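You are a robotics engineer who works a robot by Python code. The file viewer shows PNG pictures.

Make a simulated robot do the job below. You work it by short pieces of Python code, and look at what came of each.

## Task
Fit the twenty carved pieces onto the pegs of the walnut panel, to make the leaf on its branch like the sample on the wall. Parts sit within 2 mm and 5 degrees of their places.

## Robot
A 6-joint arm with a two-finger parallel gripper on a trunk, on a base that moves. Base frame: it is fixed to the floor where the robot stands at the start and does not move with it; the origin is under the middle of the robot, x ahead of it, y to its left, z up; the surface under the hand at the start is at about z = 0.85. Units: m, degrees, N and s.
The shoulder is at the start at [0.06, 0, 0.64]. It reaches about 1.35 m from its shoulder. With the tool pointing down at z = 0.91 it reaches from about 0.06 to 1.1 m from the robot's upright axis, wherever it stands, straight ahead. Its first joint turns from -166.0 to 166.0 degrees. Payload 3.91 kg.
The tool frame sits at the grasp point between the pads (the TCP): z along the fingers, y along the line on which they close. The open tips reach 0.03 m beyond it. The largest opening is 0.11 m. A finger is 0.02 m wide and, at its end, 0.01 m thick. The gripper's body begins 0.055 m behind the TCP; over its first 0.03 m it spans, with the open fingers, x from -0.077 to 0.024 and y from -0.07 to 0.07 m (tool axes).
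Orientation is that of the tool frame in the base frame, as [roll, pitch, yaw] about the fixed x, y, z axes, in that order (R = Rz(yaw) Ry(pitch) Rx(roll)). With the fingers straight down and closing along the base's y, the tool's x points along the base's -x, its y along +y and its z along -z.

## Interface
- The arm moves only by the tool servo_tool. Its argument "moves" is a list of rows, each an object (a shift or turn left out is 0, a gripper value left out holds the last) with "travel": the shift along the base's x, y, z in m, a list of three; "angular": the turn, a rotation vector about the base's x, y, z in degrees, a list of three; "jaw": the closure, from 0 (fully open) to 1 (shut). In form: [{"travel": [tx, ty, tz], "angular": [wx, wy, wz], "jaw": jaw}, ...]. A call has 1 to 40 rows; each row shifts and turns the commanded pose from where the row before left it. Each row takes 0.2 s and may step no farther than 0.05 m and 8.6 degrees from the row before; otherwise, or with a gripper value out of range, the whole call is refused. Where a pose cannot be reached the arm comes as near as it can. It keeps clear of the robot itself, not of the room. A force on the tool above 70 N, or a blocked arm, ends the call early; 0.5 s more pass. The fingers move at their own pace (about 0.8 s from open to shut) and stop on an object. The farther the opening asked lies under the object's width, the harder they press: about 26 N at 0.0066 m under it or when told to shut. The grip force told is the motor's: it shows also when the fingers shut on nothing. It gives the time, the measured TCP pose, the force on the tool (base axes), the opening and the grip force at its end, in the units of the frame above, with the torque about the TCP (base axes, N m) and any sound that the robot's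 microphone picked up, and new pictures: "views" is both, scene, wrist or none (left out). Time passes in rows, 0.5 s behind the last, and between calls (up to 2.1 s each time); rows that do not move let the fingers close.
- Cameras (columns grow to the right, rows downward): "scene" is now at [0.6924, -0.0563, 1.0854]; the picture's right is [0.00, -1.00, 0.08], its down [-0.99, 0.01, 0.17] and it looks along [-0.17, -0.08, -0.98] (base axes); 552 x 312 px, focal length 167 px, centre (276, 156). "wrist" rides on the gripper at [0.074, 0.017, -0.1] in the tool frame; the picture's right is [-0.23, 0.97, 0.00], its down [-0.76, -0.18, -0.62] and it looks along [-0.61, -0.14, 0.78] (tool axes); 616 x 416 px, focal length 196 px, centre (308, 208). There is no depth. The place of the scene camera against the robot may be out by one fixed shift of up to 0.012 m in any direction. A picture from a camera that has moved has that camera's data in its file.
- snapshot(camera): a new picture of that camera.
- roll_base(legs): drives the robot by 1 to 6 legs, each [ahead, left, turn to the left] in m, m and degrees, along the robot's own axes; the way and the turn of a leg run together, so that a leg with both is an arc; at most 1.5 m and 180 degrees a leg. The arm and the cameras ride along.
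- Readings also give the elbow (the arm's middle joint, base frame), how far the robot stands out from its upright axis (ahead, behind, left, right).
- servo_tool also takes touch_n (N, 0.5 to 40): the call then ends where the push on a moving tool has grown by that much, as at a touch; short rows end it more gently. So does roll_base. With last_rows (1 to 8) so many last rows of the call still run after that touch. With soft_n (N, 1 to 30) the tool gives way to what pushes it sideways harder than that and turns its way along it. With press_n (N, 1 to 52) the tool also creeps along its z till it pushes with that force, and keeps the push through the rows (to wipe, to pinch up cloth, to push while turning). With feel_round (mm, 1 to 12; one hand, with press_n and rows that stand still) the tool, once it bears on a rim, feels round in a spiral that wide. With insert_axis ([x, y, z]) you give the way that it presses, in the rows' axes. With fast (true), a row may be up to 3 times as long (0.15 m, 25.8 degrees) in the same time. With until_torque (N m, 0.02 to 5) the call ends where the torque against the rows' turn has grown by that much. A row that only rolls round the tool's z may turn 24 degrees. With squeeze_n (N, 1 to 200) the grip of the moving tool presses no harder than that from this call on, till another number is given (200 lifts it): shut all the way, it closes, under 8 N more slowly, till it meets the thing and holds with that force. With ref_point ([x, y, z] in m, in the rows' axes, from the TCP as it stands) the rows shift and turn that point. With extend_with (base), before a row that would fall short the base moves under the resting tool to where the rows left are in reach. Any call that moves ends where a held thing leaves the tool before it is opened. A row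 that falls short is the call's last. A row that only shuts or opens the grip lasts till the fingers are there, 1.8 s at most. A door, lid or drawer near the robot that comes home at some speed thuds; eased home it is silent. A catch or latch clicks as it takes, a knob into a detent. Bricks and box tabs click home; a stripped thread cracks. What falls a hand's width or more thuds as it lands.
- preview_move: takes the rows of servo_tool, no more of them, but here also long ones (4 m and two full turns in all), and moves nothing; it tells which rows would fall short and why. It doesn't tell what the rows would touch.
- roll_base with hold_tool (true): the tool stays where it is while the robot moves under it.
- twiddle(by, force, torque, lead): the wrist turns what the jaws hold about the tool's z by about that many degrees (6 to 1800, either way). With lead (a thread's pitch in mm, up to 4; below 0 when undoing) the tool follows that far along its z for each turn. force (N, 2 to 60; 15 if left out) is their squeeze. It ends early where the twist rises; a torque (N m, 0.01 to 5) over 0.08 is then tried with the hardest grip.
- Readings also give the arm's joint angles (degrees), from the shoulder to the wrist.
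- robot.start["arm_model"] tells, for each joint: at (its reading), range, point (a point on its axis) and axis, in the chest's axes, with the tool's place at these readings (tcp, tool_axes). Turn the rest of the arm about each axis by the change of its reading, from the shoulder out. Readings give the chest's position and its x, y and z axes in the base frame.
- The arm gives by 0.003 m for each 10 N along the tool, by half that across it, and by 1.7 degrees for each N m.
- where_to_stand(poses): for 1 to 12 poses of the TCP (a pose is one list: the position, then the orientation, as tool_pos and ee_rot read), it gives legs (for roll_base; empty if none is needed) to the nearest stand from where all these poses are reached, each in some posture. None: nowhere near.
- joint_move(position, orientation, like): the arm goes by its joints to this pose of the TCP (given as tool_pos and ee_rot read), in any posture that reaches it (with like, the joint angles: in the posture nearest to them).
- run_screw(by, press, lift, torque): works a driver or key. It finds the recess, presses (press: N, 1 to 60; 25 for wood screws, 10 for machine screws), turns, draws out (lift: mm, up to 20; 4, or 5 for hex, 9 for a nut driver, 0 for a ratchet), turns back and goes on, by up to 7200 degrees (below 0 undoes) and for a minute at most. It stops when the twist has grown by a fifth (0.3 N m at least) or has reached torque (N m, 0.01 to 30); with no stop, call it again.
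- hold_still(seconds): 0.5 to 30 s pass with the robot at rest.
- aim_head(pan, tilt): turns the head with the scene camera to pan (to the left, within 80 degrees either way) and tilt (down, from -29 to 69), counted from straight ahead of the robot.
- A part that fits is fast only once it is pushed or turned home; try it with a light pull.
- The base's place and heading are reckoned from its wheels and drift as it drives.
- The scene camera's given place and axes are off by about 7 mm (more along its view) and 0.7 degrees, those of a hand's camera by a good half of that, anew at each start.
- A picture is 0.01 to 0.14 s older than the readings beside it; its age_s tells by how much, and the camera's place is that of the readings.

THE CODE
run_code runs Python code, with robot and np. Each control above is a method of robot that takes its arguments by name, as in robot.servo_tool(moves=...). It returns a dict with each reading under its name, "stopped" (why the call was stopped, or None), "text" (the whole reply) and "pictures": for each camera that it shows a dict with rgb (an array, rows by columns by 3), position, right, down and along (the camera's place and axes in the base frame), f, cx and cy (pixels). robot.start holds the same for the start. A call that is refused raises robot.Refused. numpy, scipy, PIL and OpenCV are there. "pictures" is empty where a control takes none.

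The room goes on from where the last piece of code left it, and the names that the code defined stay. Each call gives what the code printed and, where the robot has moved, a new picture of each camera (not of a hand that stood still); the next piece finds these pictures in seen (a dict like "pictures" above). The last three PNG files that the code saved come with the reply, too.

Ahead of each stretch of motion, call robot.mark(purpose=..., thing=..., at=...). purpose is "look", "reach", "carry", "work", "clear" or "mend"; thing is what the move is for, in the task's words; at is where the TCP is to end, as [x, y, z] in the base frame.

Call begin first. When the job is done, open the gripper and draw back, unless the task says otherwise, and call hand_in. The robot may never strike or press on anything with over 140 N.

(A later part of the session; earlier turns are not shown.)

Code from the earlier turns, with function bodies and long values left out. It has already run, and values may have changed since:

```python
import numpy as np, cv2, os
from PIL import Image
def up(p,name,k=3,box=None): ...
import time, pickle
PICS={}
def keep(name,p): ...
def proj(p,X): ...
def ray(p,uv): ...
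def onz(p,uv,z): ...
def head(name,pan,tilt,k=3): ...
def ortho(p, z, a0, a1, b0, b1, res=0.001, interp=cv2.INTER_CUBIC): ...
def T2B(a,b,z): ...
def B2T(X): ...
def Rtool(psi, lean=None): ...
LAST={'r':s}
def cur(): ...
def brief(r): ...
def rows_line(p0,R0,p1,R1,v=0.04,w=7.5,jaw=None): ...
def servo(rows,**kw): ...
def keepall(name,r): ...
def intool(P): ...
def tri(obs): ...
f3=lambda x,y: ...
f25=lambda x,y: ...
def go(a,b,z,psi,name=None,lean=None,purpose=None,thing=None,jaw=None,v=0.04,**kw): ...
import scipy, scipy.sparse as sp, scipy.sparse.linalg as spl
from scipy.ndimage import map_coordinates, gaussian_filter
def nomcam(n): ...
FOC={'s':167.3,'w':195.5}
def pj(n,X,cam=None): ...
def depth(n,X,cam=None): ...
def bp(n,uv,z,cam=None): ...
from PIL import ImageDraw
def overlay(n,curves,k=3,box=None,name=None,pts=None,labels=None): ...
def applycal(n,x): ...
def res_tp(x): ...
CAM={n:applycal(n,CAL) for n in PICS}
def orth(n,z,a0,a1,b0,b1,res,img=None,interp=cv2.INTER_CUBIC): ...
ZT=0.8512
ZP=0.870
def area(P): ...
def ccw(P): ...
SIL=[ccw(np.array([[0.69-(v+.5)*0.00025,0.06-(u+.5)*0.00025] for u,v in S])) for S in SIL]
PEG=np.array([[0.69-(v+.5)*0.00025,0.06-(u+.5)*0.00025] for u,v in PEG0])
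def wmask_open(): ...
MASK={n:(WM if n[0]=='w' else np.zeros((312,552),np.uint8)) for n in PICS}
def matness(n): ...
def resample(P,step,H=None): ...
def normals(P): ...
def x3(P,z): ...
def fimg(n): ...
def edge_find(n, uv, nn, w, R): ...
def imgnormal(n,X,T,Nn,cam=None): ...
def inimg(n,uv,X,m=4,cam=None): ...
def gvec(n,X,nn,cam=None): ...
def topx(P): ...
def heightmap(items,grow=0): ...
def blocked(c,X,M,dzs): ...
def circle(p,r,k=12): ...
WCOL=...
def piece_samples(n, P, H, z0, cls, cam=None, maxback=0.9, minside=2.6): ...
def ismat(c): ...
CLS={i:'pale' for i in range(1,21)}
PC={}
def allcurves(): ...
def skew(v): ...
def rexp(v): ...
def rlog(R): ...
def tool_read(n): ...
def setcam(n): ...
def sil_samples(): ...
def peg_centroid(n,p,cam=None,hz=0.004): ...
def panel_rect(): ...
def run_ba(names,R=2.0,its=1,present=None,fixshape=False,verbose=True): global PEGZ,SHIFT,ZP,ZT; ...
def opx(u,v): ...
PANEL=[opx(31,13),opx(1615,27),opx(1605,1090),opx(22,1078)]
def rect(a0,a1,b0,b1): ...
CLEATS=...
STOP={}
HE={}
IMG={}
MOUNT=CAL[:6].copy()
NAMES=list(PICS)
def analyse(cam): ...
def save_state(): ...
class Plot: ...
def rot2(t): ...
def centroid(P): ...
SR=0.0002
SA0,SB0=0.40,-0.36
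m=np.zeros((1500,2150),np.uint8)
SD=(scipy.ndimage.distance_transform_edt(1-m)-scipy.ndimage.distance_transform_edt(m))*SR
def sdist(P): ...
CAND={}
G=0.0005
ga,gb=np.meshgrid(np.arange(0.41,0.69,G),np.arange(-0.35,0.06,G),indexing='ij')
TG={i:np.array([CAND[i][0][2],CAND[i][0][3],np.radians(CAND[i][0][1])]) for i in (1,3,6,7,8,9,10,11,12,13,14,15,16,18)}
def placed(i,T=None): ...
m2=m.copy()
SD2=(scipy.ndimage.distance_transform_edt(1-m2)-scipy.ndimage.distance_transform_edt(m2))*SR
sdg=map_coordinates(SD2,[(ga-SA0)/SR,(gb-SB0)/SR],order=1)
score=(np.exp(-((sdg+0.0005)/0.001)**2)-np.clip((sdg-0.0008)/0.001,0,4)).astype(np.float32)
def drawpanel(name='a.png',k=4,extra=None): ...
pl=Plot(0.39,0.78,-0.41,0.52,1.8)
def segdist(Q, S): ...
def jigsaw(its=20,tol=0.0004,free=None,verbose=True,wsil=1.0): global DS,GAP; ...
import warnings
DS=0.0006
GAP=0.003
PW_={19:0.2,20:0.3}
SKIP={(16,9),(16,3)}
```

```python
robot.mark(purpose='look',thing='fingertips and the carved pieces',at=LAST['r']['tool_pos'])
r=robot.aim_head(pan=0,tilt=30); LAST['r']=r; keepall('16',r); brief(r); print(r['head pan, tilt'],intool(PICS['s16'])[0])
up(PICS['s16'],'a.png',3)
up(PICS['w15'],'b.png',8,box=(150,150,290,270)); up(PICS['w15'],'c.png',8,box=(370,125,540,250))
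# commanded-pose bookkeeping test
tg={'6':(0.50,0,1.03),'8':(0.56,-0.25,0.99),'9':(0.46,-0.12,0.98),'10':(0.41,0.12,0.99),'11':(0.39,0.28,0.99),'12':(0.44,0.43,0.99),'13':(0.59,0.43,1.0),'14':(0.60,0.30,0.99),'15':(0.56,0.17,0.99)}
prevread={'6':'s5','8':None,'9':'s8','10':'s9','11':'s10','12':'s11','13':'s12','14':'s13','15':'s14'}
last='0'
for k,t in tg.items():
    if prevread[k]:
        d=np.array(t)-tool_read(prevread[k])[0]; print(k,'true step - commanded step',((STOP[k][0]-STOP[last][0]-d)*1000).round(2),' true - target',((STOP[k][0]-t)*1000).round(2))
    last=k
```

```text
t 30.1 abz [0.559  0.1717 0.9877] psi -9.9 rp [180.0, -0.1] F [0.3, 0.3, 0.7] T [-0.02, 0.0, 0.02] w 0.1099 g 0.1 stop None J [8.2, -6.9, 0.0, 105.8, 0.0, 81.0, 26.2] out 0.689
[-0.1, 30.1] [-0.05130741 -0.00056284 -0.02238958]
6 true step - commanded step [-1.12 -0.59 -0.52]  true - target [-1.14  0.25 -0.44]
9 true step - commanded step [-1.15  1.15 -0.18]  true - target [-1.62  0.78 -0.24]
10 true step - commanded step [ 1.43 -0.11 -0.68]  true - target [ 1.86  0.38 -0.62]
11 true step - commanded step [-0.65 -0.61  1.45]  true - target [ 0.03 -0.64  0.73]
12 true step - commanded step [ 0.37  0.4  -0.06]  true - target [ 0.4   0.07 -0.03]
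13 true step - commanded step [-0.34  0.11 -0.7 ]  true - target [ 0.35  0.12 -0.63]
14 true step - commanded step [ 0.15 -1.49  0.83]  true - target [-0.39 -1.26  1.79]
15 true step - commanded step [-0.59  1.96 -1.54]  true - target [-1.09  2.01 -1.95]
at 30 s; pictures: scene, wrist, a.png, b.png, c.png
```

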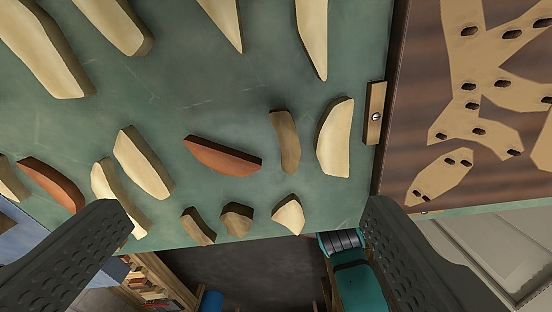

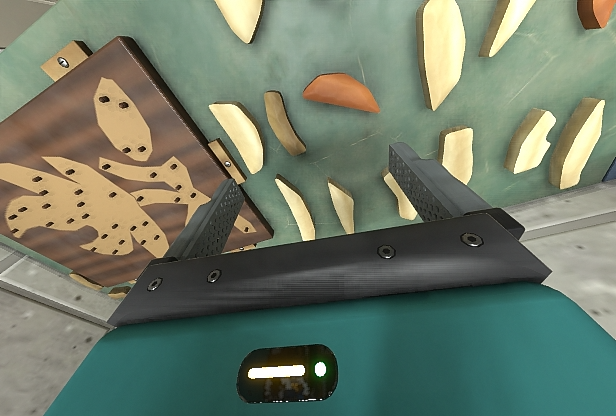

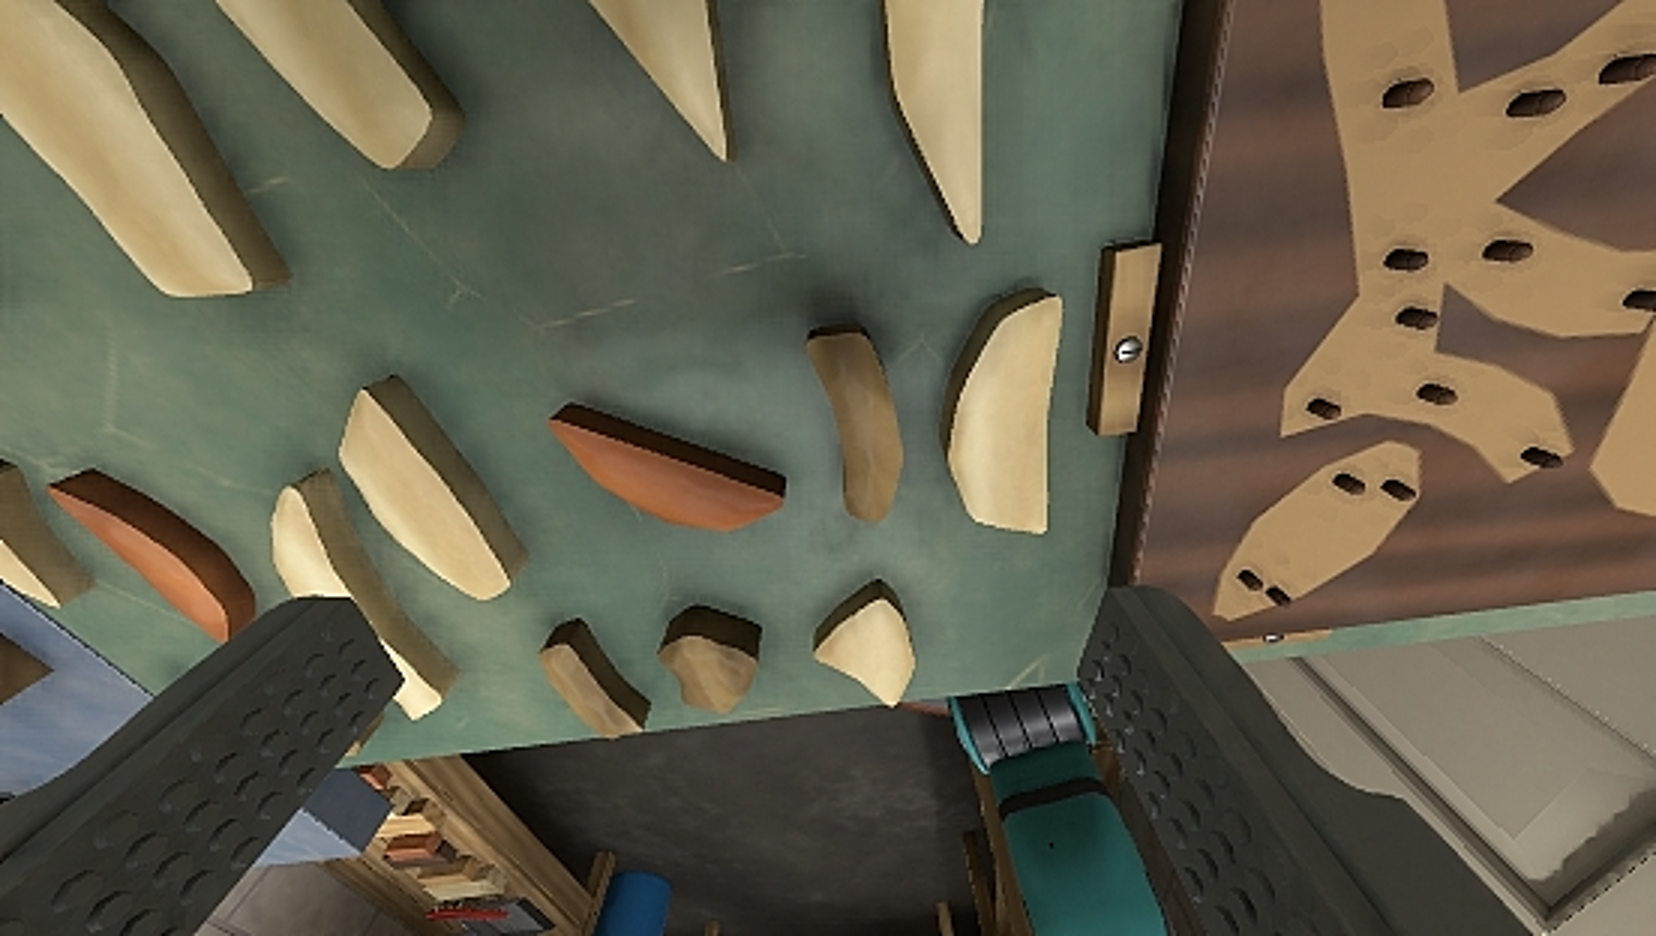

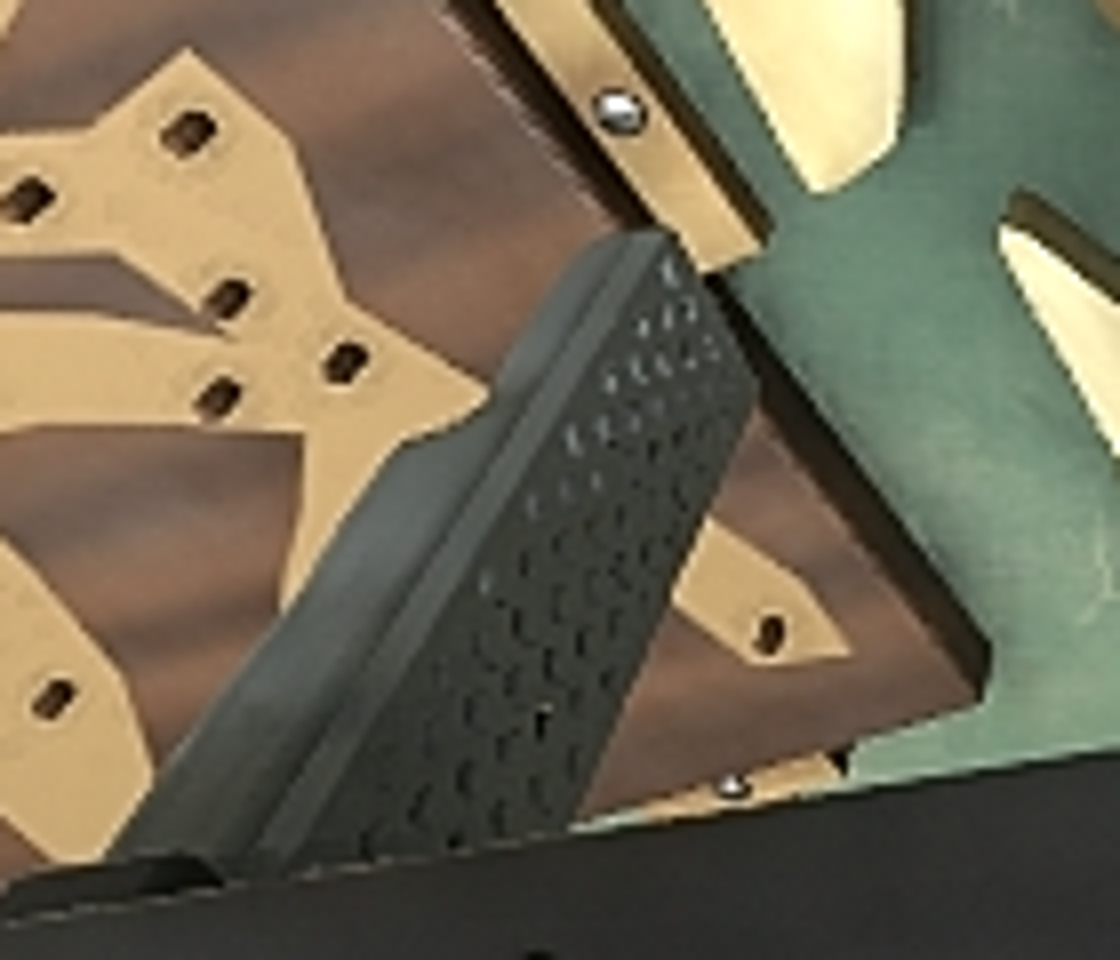

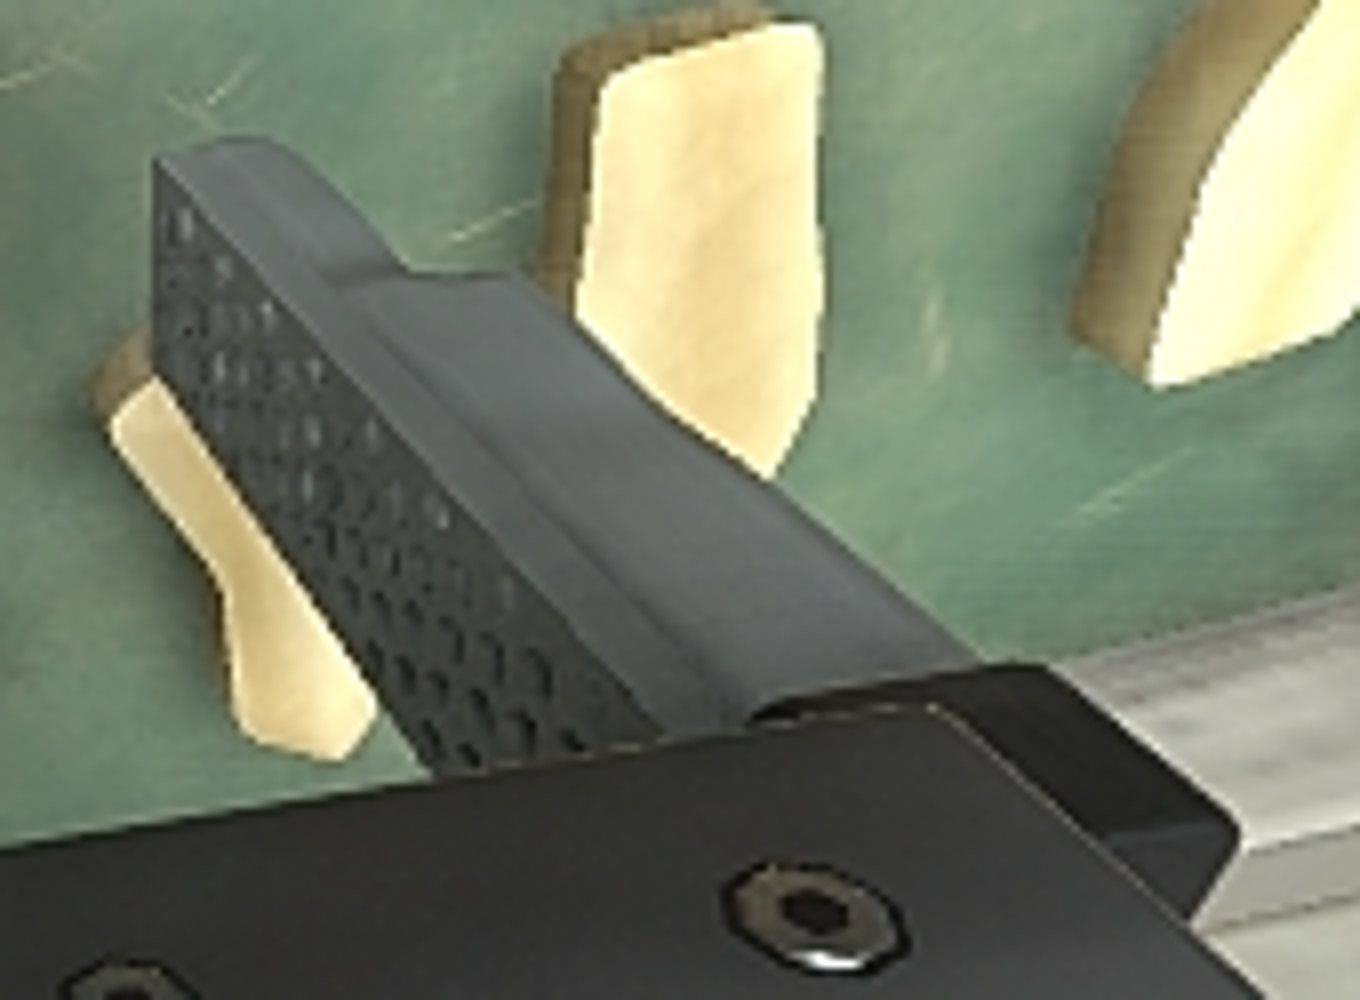

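```python
m_=np.zeros((312,552),np.uint8)
cv2.fillPoly(m_,[np.array([(0,262),(95,196),(120,196),(138,227),(60,312),(0,312)],np.int32),np.array([(356,226),(366,192),(394,192),(448,258),(470,262),(520,312),(398,312)],np.int32)],1); MASK['s16']=cv2.dilate(m_,np.ones((5,5),np.uint8))
IMG['s16']=('15','h16'); c,Rc=nomcam('s16'); c=c+Rc@MOUNT[:3]; Rc=Rc@rexp(MOUNT[3:]); p,R=STOP['15']; HE['h16']=(R.T@(c-p),R.T@Rc); setcam('s16'); NAMES.append('s16')
run_ba(NAMES,3.0,1); run_ba(NAMES,1.5,2)
def tri2(obs):
    A=np.zeros((3,3));bb=np.zeros(3)
    for n,uv in obs:
        c,_=CAM[n]; d=bp(n,np.array(uv,float),c[2]-1)-c; d/=np.linalg.norm(d); M=np.eye(3)-np.outer(d,d); A+=M; bb+=M@c
    X=np.linalg.solve(A,bb); return X,[(pj(n,X)-uv).round(1).tolist() for n,uv in obs]
p,R=STOP['15']
for nm,w_,s_ in [('A+x',(233.5,179.0),(1077,672)),('A-x',(245.0,198.1),(1106,590)),('B+x',(389.4,144.6),(403,680)),('B-x',(389.0,170.9),(352,598))]:
    X,e=tri2([('w15',w_),('s16',f3(*s_))]); print(nm,(R.T@(X-p)*1000).round(2),e)
def onplane_tool(n,uv,ax,val):
    c,Rc=CAM[n]; p,R=STOP[IMG[n][0]]; d=Rc@np.array([(uv[0]-PICS[n]['cx'])/FOC[n[0]],(uv[1]-PICS[n]['cy'])/FOC[n[0]],1]); c=R.T@(c-p); d=R.T@d; return (c+d*(val-c[ax])/d[ax])*1000
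for uv in [(266,806),(1379,679),(381,662),(1218,533),(1309,570),(250,852),(1390,722),(110,1035),(1540,860)]: print('rail/body',uv,onplane_tool('w15',f25(*uv),0,0.024).round(1))
for uv in [(280,143),(408,272),(510,276),(680,418),(985,662)]: print('finger back',onplane_tool('w15',(370+uv[0]/8,125+uv[1]/8),0,0.010).round(1))
print('sample screw BL',tri2([('s1',f3(887,306)),('s7',f3(294,201))]))
print('sample corner BL',tri2([('s1',f3(853,290)),('s7',f3(285,224))]))
print('wall joint',tri2([('s1',f3(617,207)),('s5',f3(1222,163)),('s0',f3(1130,183)),('s7',f3(310,372))]))
print('wall spot',tri2([('s13',f3(1413,264)),('s14',f3(853,88)),('s5',f3(860,70)),('s0',f3(792,78))]))
print('side wall',tri2([('s1',f3(1254,649)),('s2',f3(973,302)),('s3',f3(1178,314))]))
print('side wall spot',tri2([('s8',f3(1357,640)),('w8',f25(427,436)),('s2',f3(786,458)),('s3',f3(927,451))]))
print('table far edge',bp('s14',np.array([f3(100,102),f3(1600,94)]),ZT),'right edge',bp('s8',np.array([f3(1015,3),f3(1397,843)]),ZT), 'left',bp('s13',np.array([f3(720,8),f3(470,930)]),ZT))
print(ZT,ZP)
up(PICS['s10'],'a.png',12,box=(375,30,515,160))
```

```text
R 3.0 ZT 0.8544 ZP 0.8727 pz 0.0031 {'sbackD': 0.12, 'sbackP': 0.11, 'sbotD': 0.12, 'sbotP': 0.13, 'sfrontD': 0.13, 'sfrontP': 0.12, 'speg': 0.1, 'ssil': 0.08, 'wbackD': 0.12, 'wbackP': 0.14, 'wbotD': 0.11, 'wbotP': 0.14, 'wfrontD': 0.12, 'wfrontP': 0.13, 'wpeg': 0.1, 'wsil': 0.09} {'s': np.float64(167.3), 'w': np.float64(195.5)}
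R 1.5 ZT 0.8542 ZP 0.8724 pz 0.0031 {'sbackD': 0.12, 'sbackP': 0.11, 'sbotD': 0.12, 'sbotP': 0.14, 'sfrontD': 0.13, 'sfrontP': 0.12, 'speg': 0.1, 'ssil': 0.08, 'wbackD': 0.12, 'wbackP': 0.14, 'wbotD': 0.11, 'wbotP': 0.14, 'wfrontD': 0.12, 'wfrontP': 0.13, 'wpeg': 0.1, 'wsil': 0.09} {'s': np.float64(167.3), 'w': np.float64(195.5)}
R 1.5 ZT 0.8541 ZP 0.8723 pz 0.0031 {'sbackD': 0.12, 'sbackP': 0.11, 'sbotD': 0.12, 'sbotP': 0.14, 'sfrontD': 0.13, 'sfrontP': 0.12, 'speg': 0.1, 'ssil': 0.08, 'wbackD': 0.12, 'wbackP': 0.14, 'wbotD': 0.11, 'wbotP': 0.14, 'wfrontD': 0.12, 'wfrontP': 0.13, 'wpeg': 0.11, 'wsil': 0.09} {'s': np.float64(167.3), 'w': np.float64(195.5)}
A+x [  8.99 -56.55  25.66] [[0.2, -0.1], [0.4, 0.1]]
A-x [ -9.37 -56.04  25.65] [[-0.3, 0.2], [-0.6, -0.2]]
B+x [ 9.49 55.92 25.87] [[-0.1, -0.0], [-0.1, 0.0]]
B-x [-9.63 55.43 25.2 ] [[-0.7, -0.4], [-1.8, 0.1]]
rail/body (266, 806) [ 24.  -53.2 -79.5]
rail/body (1379, 679) [ 24.   53.8 -79.4]
rail/body (381, 662) [ 24.  -51.9 -61. ]
rail/body (1218, 533) [ 24.   53.9 -61.3]
rail/body (1309, 570) [ 24.   57.6 -67.9]
rail/body (250, 852) [ 24.  -50.7 -84.1]
rail/body (1390, 722) [ 24.   51.6 -82.7]
rail/body (110, 1035) [ 24.  -51.5 -97. ]
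rail/body (1540, 860) [ 24.   51.9 -91.6]
finger back [10.  64.5 22.3]
finger back [10.  64.  -1.8]
finger back [10.  69.  -4.9]
finger back [ 10.   69.2 -23.8]
finger back [ 10.   69.8 -46.3]
sample screw BL (array([0.76584889, 0.06256579, 0.99956446]), [[-0.4, 0.3], [0.2, -0.8]])
sample corner BL (array([0.76878523, 0.0710685 , 0.98940233]), [[-0.3, 0.2], [0.1, -0.5]])
wall joint (array([0.79309184, 0.12971087, 0.88820269]), [[1.5, -1.4], [-1.0, 0.8], [-0.4, 0.5], [-0.9, 0.7]])
wall spot (array([0.78847176, 0.27469232, 0.84839408]), [[-0.0, 0.2], [-0.3, -0.7], [-0.3, 0.1], [0.3, 0.3]])
side wall (array([ 0.69981211, -0.42561061,  1.05147383]), [[-0.0, 0.1], [0.2, -0.0], [-0.2, -0.1]])
side wall spot (array([ 0.47553152, -0.42290683,  0.86478808]), [[1.4, 1.2], [-0.2, 0.4], [-0.1, -0.1], [-0.2, -0.2]])
table far edge [[0.78413474 0.50026914 0.85405229]
 [0.78037073 0.05146509 0.85405229]] right edge [[ 0.70521226 -0.41613338  0.85405229]
 [ 0.37880308 -0.41271562  0.85405229]] left [[0.78083541 0.51670303 0.85405229]
 [0.42624684 0.51518694 0.85405229]]
0.854052289226461 0.8722981037498878
at 30 s; pictures: a.png
```

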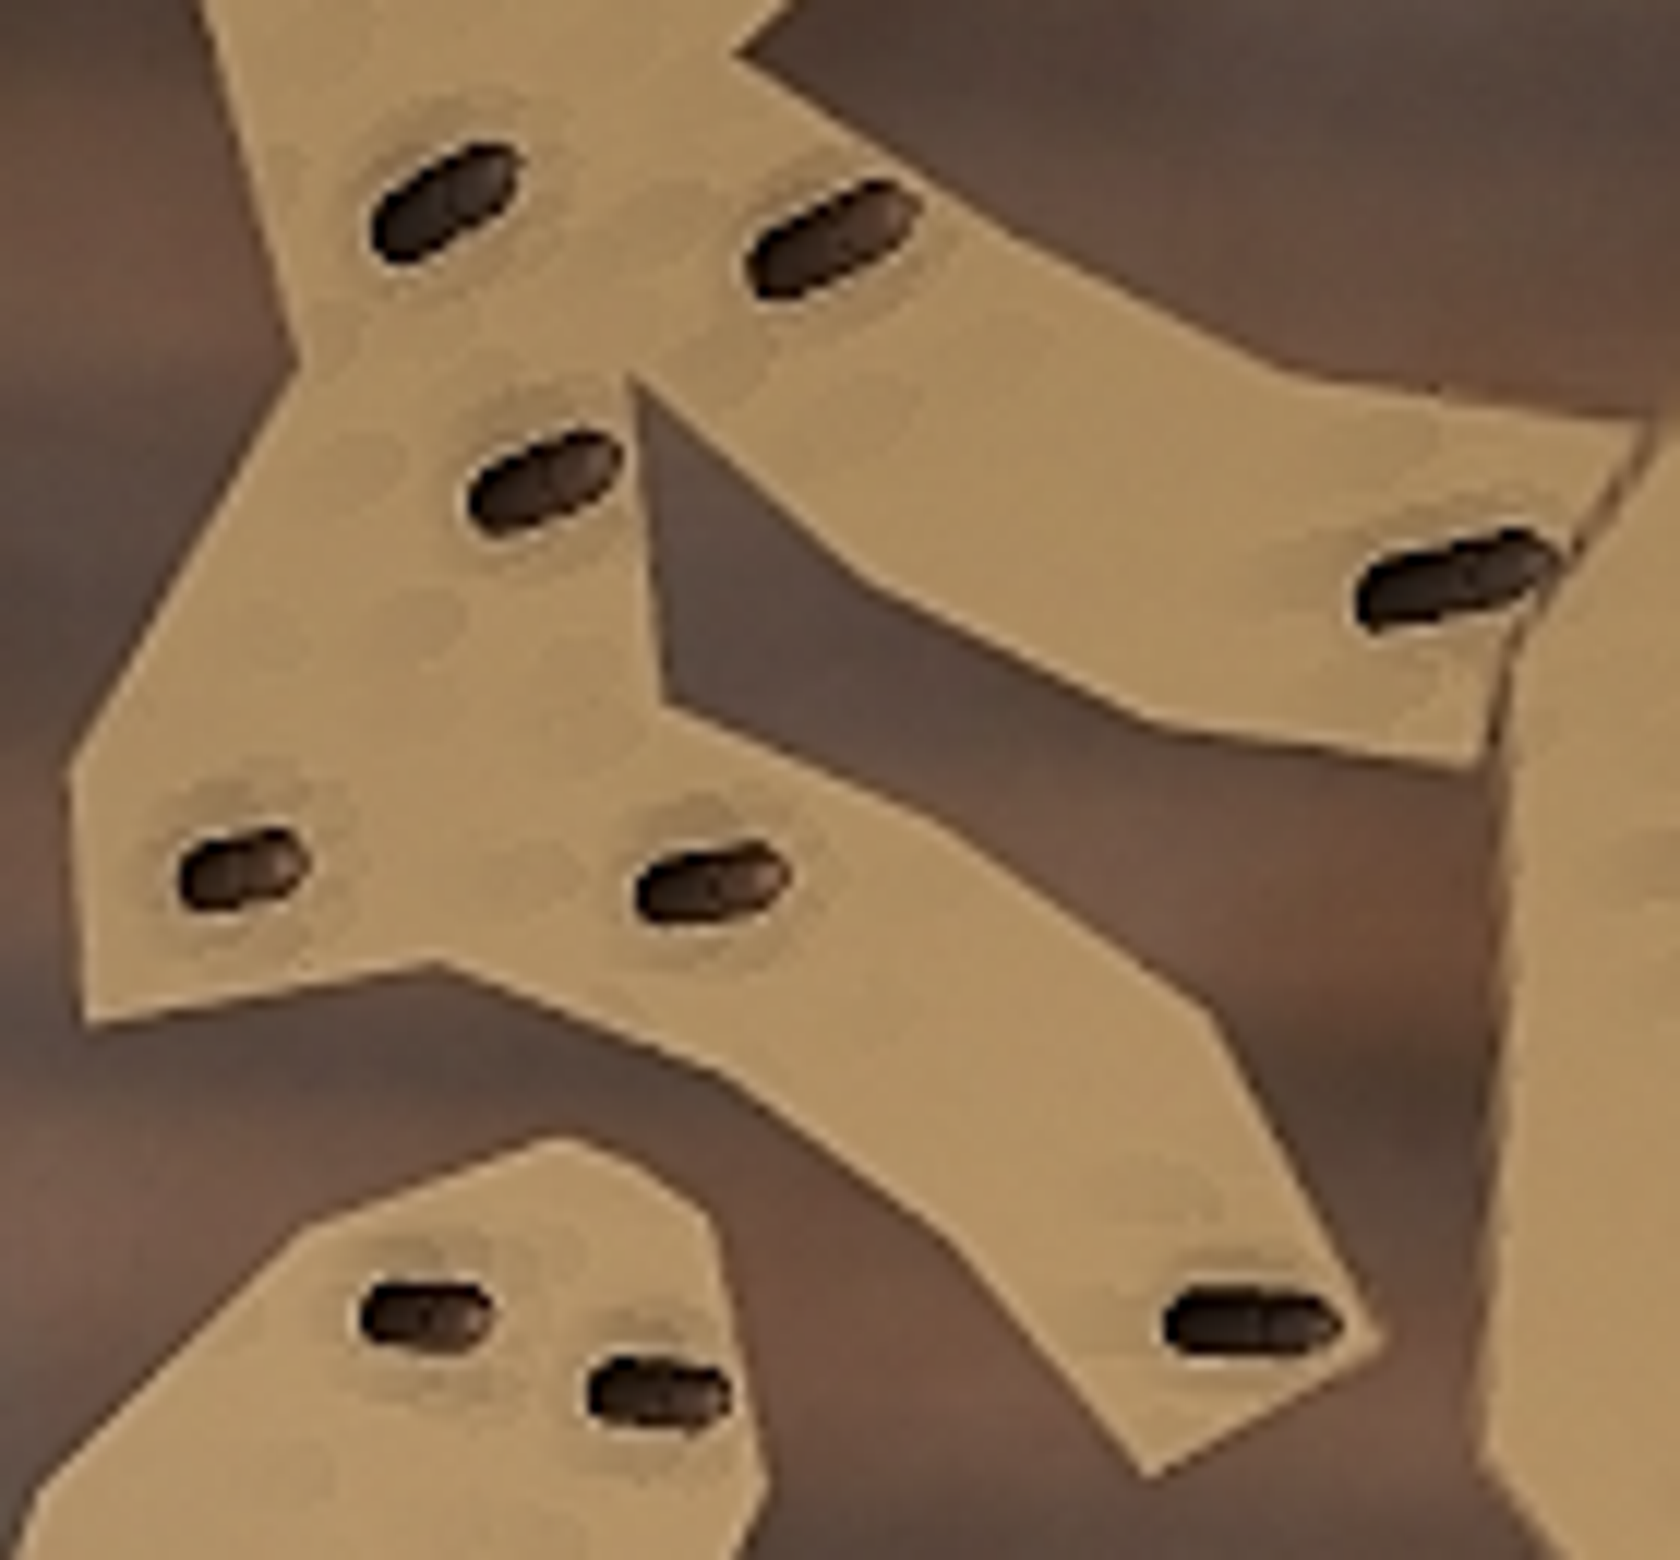

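```python
dz=0.0042
ZT-=dz; ZP-=dz
for h in HE: HE[h]=(HE[h][0]+[0,0,dz],HE[h][1])
for n in NAMES: setcam(n)
# the hand is not exactly upright in each stop: take up the small rest
for k in STOP:
    p,R=STOP[k]; d=R[:,2]*dz+np.array([0,0,dz]); STOP[k]=(p-d,R)
for n in NAMES: setcam(n)
save_state()
# dome: excess of the far silhouette over the rim, against the slope of view
DOME={}
for i,d in sorted(PC.items()):
    if i>18: continue
    rec=[]
    t,nr=normals(d['P'])
    for n in NAMES:
        c,_=CAM[n]
        if depth(n,np.r_[d['c'],ZT])<0.03: continue
        for ty,idx,X,uv,nn,sc in piece_samples(n,d['P'],d['H'],ZT,CLS[i],maxback=9):
            if ty!='back': continue
            sl=-((c[:2]-d['P'][idx])*nr[idx]).sum(1)/(c[2]-X[:,2]); g=gvec(n,X,nn)
            Mo=heightmap([(PC[k]['P'],ZT+PC[k]['H'].max()+0.005) for k in PC if k!=i],2)
            ok=(sl>0.5)&~blocked(c,X,Mo,np.arange(0.001,0.03,0.001))&(g[:,2]>300)&(np.linalg.norm(d['P'][idx]-d['c'],axis=1)<0.025)
            if not ok.any(): continue
            o,st,ci,co=edge_find(n,uv[ok]+nn[ok],nn[ok],np.tile(WCOL[CLS[i]]['back'],(ok.sum(),1)),2.5); gd=(st>20)&(ismat(co)>0)
            rec+=list(zip(sl[ok][gd],((o+1)/g[ok,2]*1000)[gd]))
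    rec=np.array(rec); out=[]
    for lo,hi in [(0.5,1),(1,1.3),(1.3,1.6),(1.6,2),(2,2.5),(2.5,3.5),(3.5,9)]:
        m_=(rec[:,0]>lo)&(rec[:,0]<=hi); out.append('%4.1f(%3d)'%(np.median(rec[m_,1]),m_.sum()) if m_.sum()>2 else '    -    ')
    print(i,CLS[i][:2],' '.join(out))
# peg: overlay a model
def pegcurves(p,prof): return [(x3(circle(p,r,20),ZP+z),'cyan',True) for z,r in prof]
overlay('s10',sum([pegcurves(p,[(0,.0025),(.004,.0025),(.007,.0013)]) for p in PEG[7:16]],[]),k=12,box=(375,30,515,160),name='a.png')
up(PICS['s1'],'b.png',7,box=(305,95,545,215))
```

```text
1 pa  0.2( 37)  0.0( 97)  0.3( 11)     -         -         -         -    
2 pa  0.0(126)  0.1( 22)     -      0.7(  5)     -         -         -    
3 pa -0.0(103)  0.1( 46)  0.0( 30)     -         -         -         -    
4 pa  0.0( 93)  0.0( 58)     -      0.3( 18)     -         -         -    
5 pa -0.0( 36)  0.1( 87)     -      0.4( 46)     -         -         -    
6 pa  0.1(148)  0.2( 91)     -         -         -         -         -    
7 pa  0.2( 88)  0.2( 84)  0.3( 36)  0.7(  9)     -         -         -    
8 or -0.0(139)  0.1( 41) -0.0( 29)  0.4( 57)     -         -         -    
9 pa -0.0(150)  0.0( 34)     -         -         -         -         -    
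10 pa -0.0(151)  0.0( 98)  0.0( 34)     -         -         -         -    
11 or -0.0(208) -0.1(129)     -         -         -         -         -    
12 br  0.0(186)  0.1( 65)  0.1(  9)     -         -         -         -    
13 pa -0.0(106)  0.1( 44) -0.1(  8)     -         -         -         -    
14 br -0.0( 43)  0.0( 52)  0.1( 34)     -         -         -         -    
15 br  0.1( 90)  0.3( 63) -0.0( 24)     -         -         -         -    
16 br -0.1( 95) -0.1( 45)  0.1( 39)  0.4( 25)     -         -         -    
17 br -0.1(182) -0.1( 21)  0.0( 25)     -         -         -         -    
18 pa  0.1(123)  0.0( 20)  0.1( 16)     -         -         -         -
at 30 s; pictures: a.png, b.png
```

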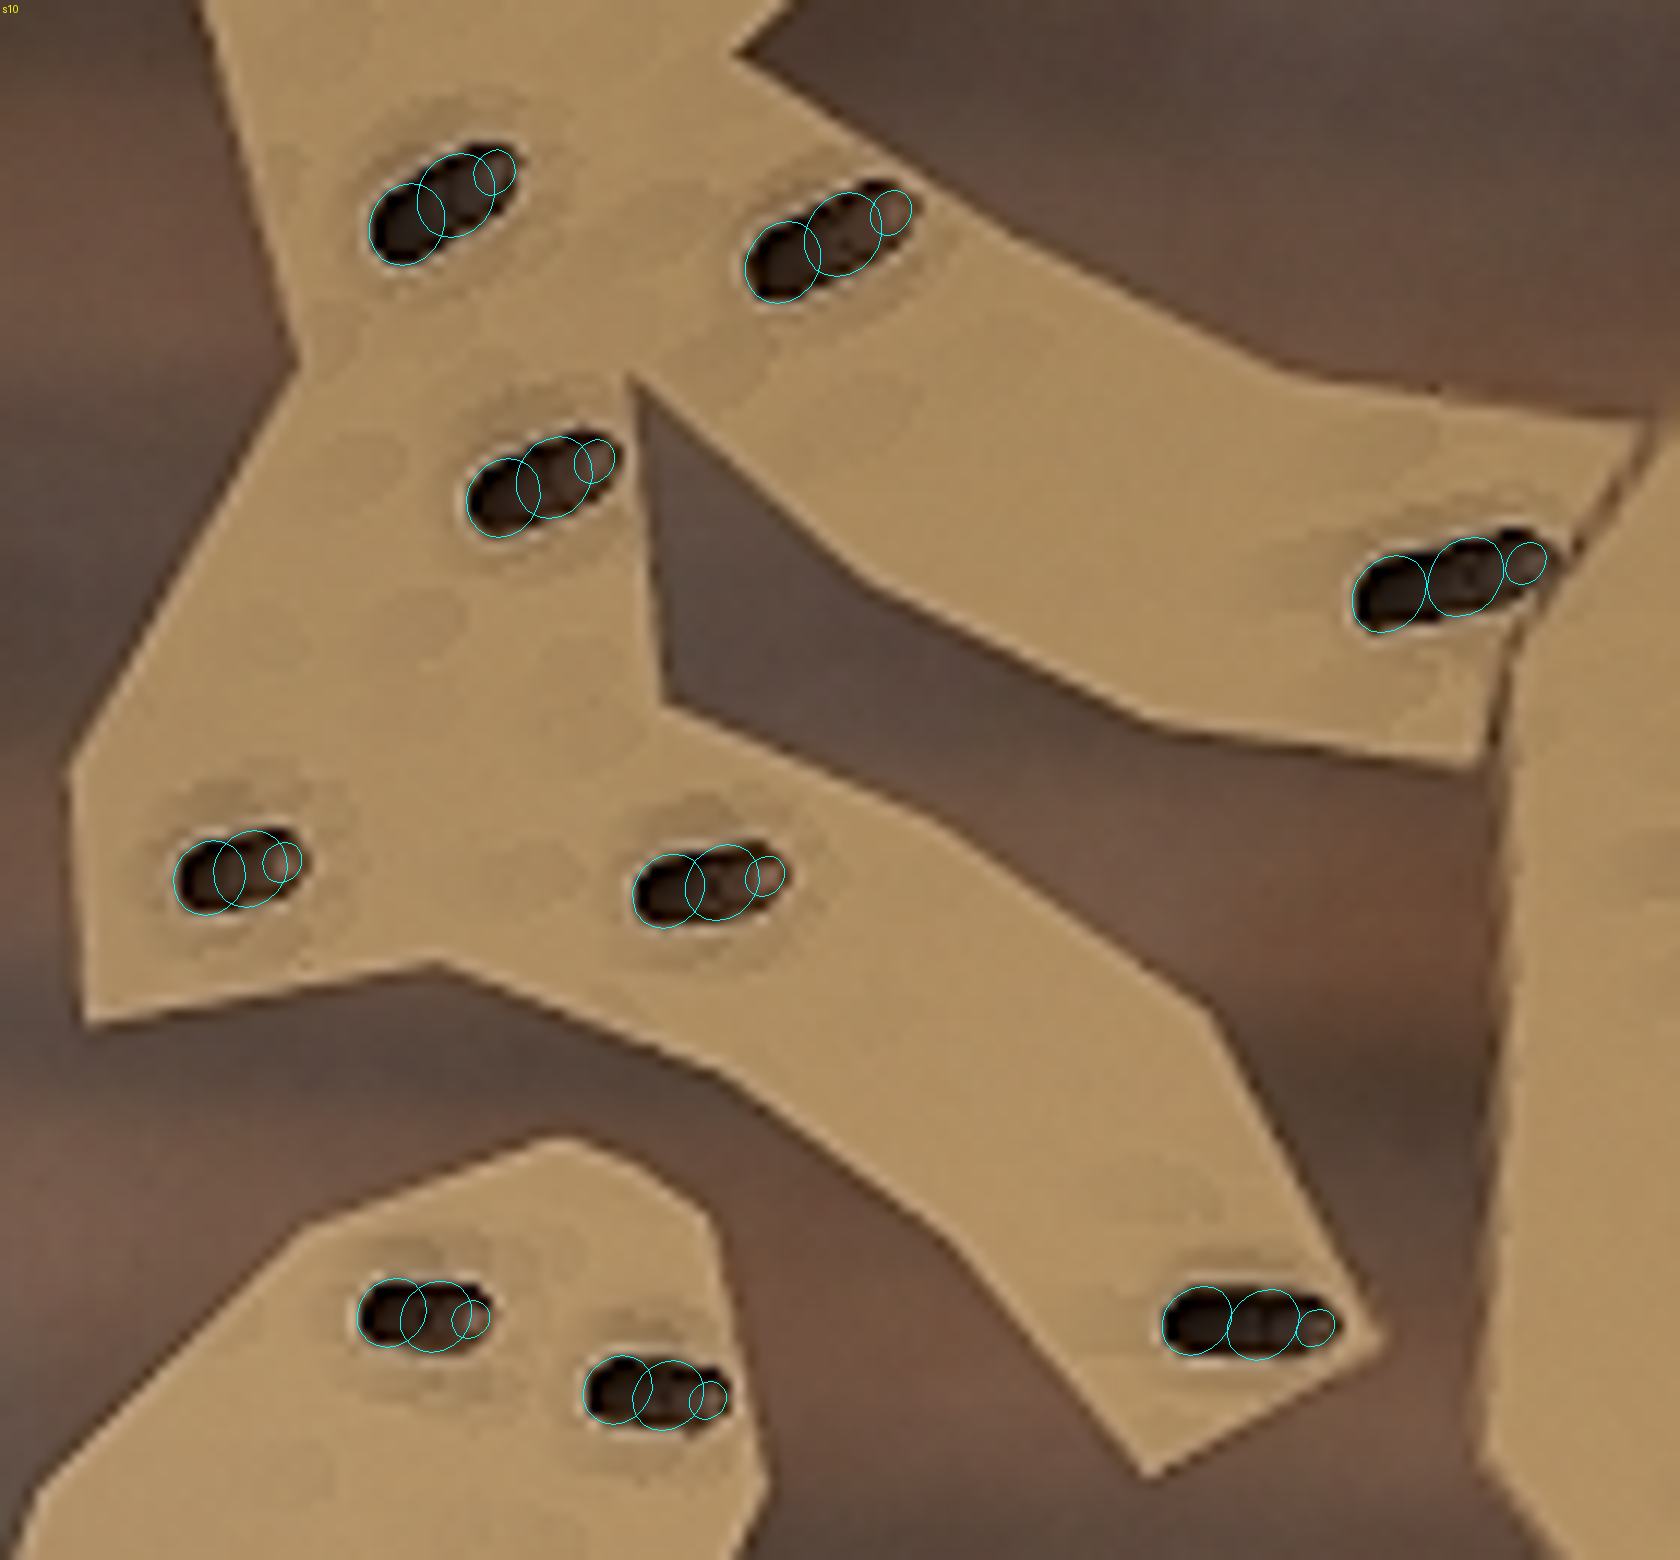

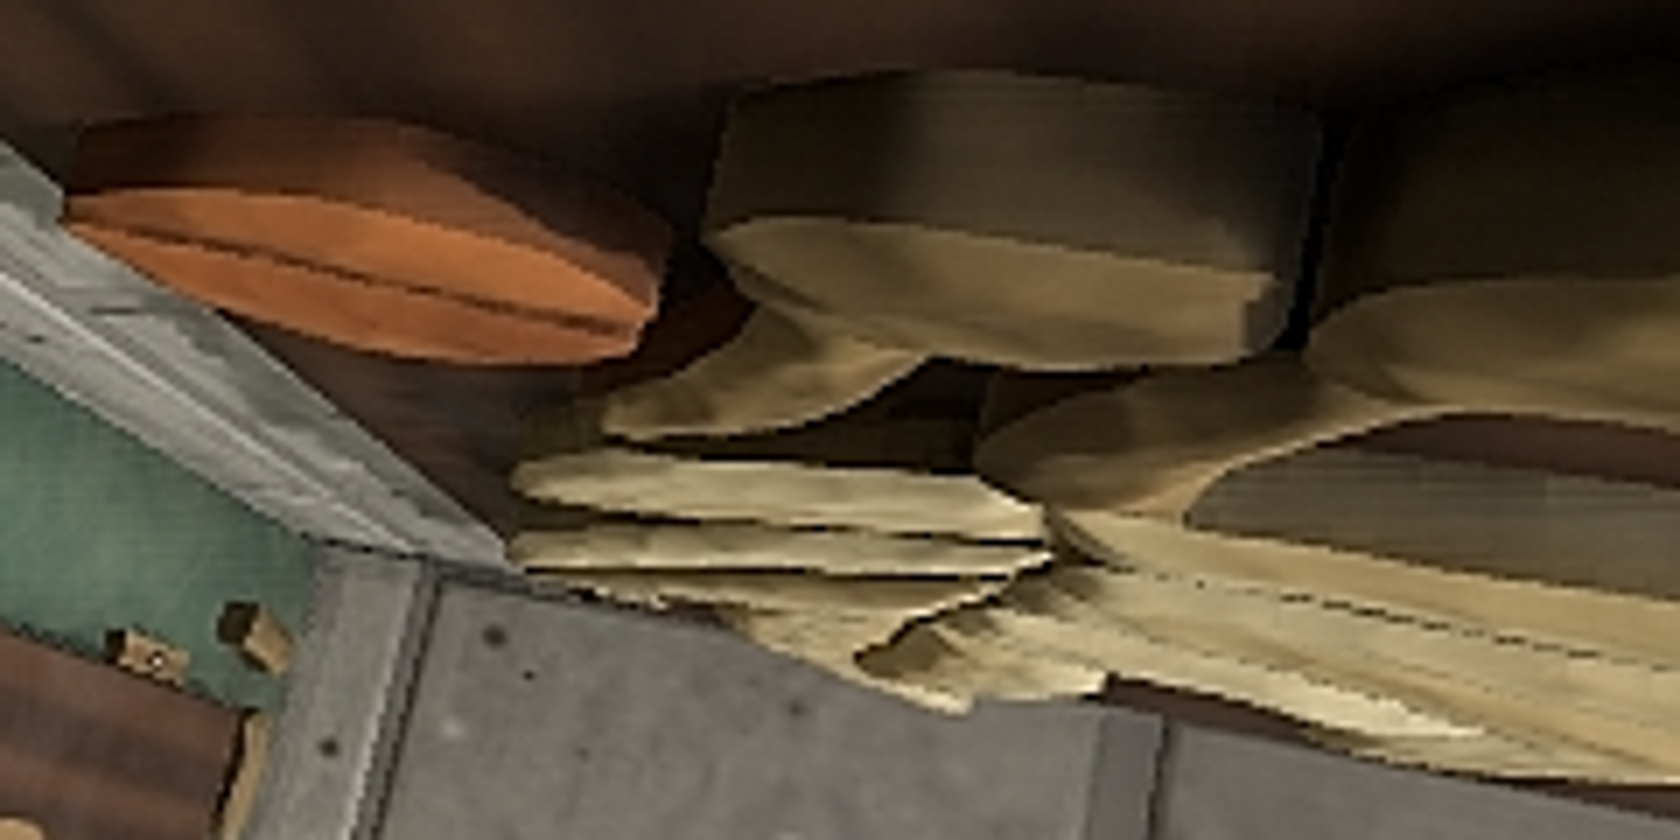

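```python
jigsaw(10,0.0004,verbose=False)
PEGS={i:[j for j in range(40) if segdist(PEG[j:j+1],placed(i))[0][0]<0] for i in TG}
def grasp_cands(i,hw=0.0095):
    # in the frame of the piece as it lies (centroid at 0); ang: direction of the pads' width
    P=resample(PC[i]['P'],0.0004)-PC[i]['c']; t,nr=normals(resample(PC[i]['P'],0.0004)); out=[]
    pg=(PEG[PEGS[i]]-TG[i][:2])@rot2(TG[i][2])
    for ang in np.arange(0,180,0.5):
        Rm=rot2(np.radians(ang)); Q=P@Rm; N=nr@Rm
        for s_ in np.arange(-0.03,0.0301,0.001):
            m_=np.abs(Q[:,0]-s_)<hw
            if m_.sum()<10: continue
            q=Q[m_]; n_=N[m_]; y1,y0=q[:,1].max(),q[:,1].min()
            if y1-y0>0.1: continue
            A=q[:,1]>y1-0.0002; B=q[:,1]<y0+0.0002
            a0,a1,b0,b1=q[A,0].min(),q[A,0].max(),q[B,0].min(),q[B,0].max()
            ma,mb=(a0+a1)/2,(b0+b1)/2
            marg=max(min(mb-a0,a1-mb),min(ma-b0,b1-ma))
            if marg<0.0005: continue
            def wedge(S):
                v=n_[S,0]; edge=np.abs(q[S,0]-s_)>hw-0.001
                if not edge.any(): return 0.
                return 0. if v.min()<0<v.max() else np.abs(v).min()
            out.append(dict(ang=ang,s=s_,y=(y0+y1)/2,w=y1-y0,marg=marg,wedge=np.degrees(np.arcsin(max(wedge(A),wedge(B)))),pegx=np.sort((pg@Rm)[:,0])-s_,c=Rm@np.array([s_,(y0+y1)/2])))
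    return out
def fingers2d(g,c,th,op=0.002,thick=0.010,hw=0.0105):
    Rm=rot2(np.radians(g['ang'])+th); cc=c+rot2(th)@g['c']; h=g['w']/2
    return [np.array([[-hw,sg*h],[hw,sg*h],[hw,sg*(h+op+thick)],[-hw,sg*(h+op+thick)]])@Rm.T+cc for sg in(1,-1)]
def polyclear(F,S):
    return min(segdist(resample(ccw(F),0.001),S)[0].min(),1)
GC={i:grasp_cands(i) for i in range(1,19)}
ORDER=[17,15,16,12,14,8,11,3,6,10,4,9,18,5,1,2,13,7]
SHALLOW={11,5,1,2,13}
GR={}
for k,i in enumerate(ORDER):
    before=ORDER[:k]; L=[]
    for g in GC[i]:
        g['sc']=min(g['marg'],0.006)*1000-0.35*g['wedge']-0.12*np.linalg.norm(g['c'])*1000-0.05*g['w']*1000
    for g in sorted(GC[i],key=lambda g:-g['sc'])[:250]:
        F=fingers2d(g,TG[i][:2],TG[i][2]); nb=[j for j in before if np.linalg.norm(TG[j][:2]-TG[i][:2])<0.11]
        g['clr']=min([polyclear(f,placed(j)) for f in F for j in nb]+[0.05])
        F=fingers2d(g,PC[i]['c'],0,op=0); obs=[PC[j]['P'] for j in PC if j!=i and j not in before and np.linalg.norm(PC[j]['c']-PC[i]['c'])<0.12]+[ccw(CLEATS[4])]
        g['clr0']=min(polyclear(f,S) for f in F for S in obs)
        L.append(g)
        if (g['clr']>0.001 or i in SHALLOW) and g['clr0']>0.004: break
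    else: g=L[0]; print('no free grip',i)
    GR[i]=g; print(i,'ang %.1f w %.1f marg %.1f wedge %.1f off %.1f clr %.1f clr0 %.1f'%(g['ang'],g['w']*1e3,g['marg']*1e3,g['wedge'],np.linalg.norm(g['c'])*1e3,g['clr']*1e3,g['clr0']*1e3),'pegs x',(g['pegx']*1e3).round(0),'a %.3f'%(PC[i]['c']+g['c'])[0])
def ex(pl):
    for i,g in GR.items():
        for f in fingers2d(g,TG[i][:2],TG[i][2]): pl.poly(f,'green' if i not in SHALLOW else 'magenta')
        F=fingers2d(g,TG[i][:2],TG[i][2]); pl.line(np.array([F[0][:2].mean(0),F[1][:2].mean(0)]),'green')
drawpanel(extra=ex)
pl=Plot(0.39,0.79,0.03,0.53,3)
for i,d in PC.items():
    pl.poly(d['P'],'blue'); pl.text(d['c'],i)
    if i in GR:
        for f in fingers2d(GR[i],d['c'],0): pl.poly(f,'green')
pl.poly(np.array(PANEL)); pl.poly(CLEATS[4]); pl.im.save('b.png')
```

```text
17 ang 4.0 w 39.9 marg 6.3 wedge 0.0 off 3.3 clr 50.0 clr0 12.6 pegs x [-19.  16.] a 0.444
15 ang 15.0 w 32.2 marg 5.7 wedge 0.0 off 2.3 clr 5.3 clr0 15.6 pegs x [-17.  13.] a 0.443
16 ang 6.0 w 21.4 marg 7.2 wedge 0.0 off 1.4 clr 12.0 clr0 43.3 pegs x [-22.  27.] a 0.434
12 ang 178.0 w 20.9 marg 6.3 wedge 0.0 off 5.4 clr 1.8 clr0 4.8 pegs x [-30.  22.] a 0.538
14 ang 1.0 w 21.9 marg 7.9 wedge 0.0 off 0.8 clr 20.8 clr0 57.5 pegs x [-24.  22.] a 0.437
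8 ang 0.0 w 21.4 marg 8.6 wedge 0.0 off 2.1 clr 21.5 clr0 23.6 pegs x [-23.  22.] a 0.535
11 ang 57.0 w 26.9 marg 7.5 wedge 0.0 off 2.4 clr -10.4 clr0 53.4 pegs x [-26.  26.] a 0.534
3 ang 4.0 w 36.1 marg 6.3 wedge 0.0 off 12.1 clr 1.1 clr0 22.6 pegs x [-36.  10.] a 0.675
6 ang 173.5 w 23.5 marg 8.9 wedge 0.0 off 4.7 clr 1.5 clr0 28.1 pegs x [-31.  11.] a 0.669
10 ang 3.0 w 33.2 marg 6.1 wedge 0.0 off 1.5 clr 17.5 clr0 11.2 pegs x [-20.  19.] a 0.541
4 ang 10.5 w 26.7 marg 6.5 wedge 0.0 off 4.1 clr 33.7 clr0 45.7 pegs x [-13.  24.] a 0.685
9 ang 172.5 w 24.8 marg 6.1 wedge 0.0 off 5.2 clr 14.7 clr0 280.5 pegs x [-7. 22.] a 0.499
18 ang 4.0 w 42.6 marg 6.2 wedge 0.0 off 4.5 clr 14.5 clr0 56.4 pegs x [-19.  15.] a 0.437
5 ang 177.5 w 27.7 marg 5.2 wedge 0.0 off 15.2 clr -11.2 clr0 115.8 pegs x [-24.  16.] a 0.671
1 ang 177.5 w 24.7 marg 7.2 wedge 0.0 off 0.8 clr -11.1 clr0 15.8 pegs x [-14.  18.] a 0.705
2 ang 177.0 w 30.2 marg 6.5 wedge 0.0 off 1.4 clr -11.2 clr0 320.6 pegs x [-20.  23.] a 0.675
13 ang 0.0 w 32.4 marg 6.5 wedge 0.0 off 3.5 clr -11.0 clr0 7.8 pegs x [-19.  18.] a 0.532
7 ang 171.5 w 33.2 marg 2.0 wedge 0.0 off 9.3 clr 1.3 clr0 378.2 pegs x [-10.  28.] a 0.577
at 30 s; pictures: a.png, b.png
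```

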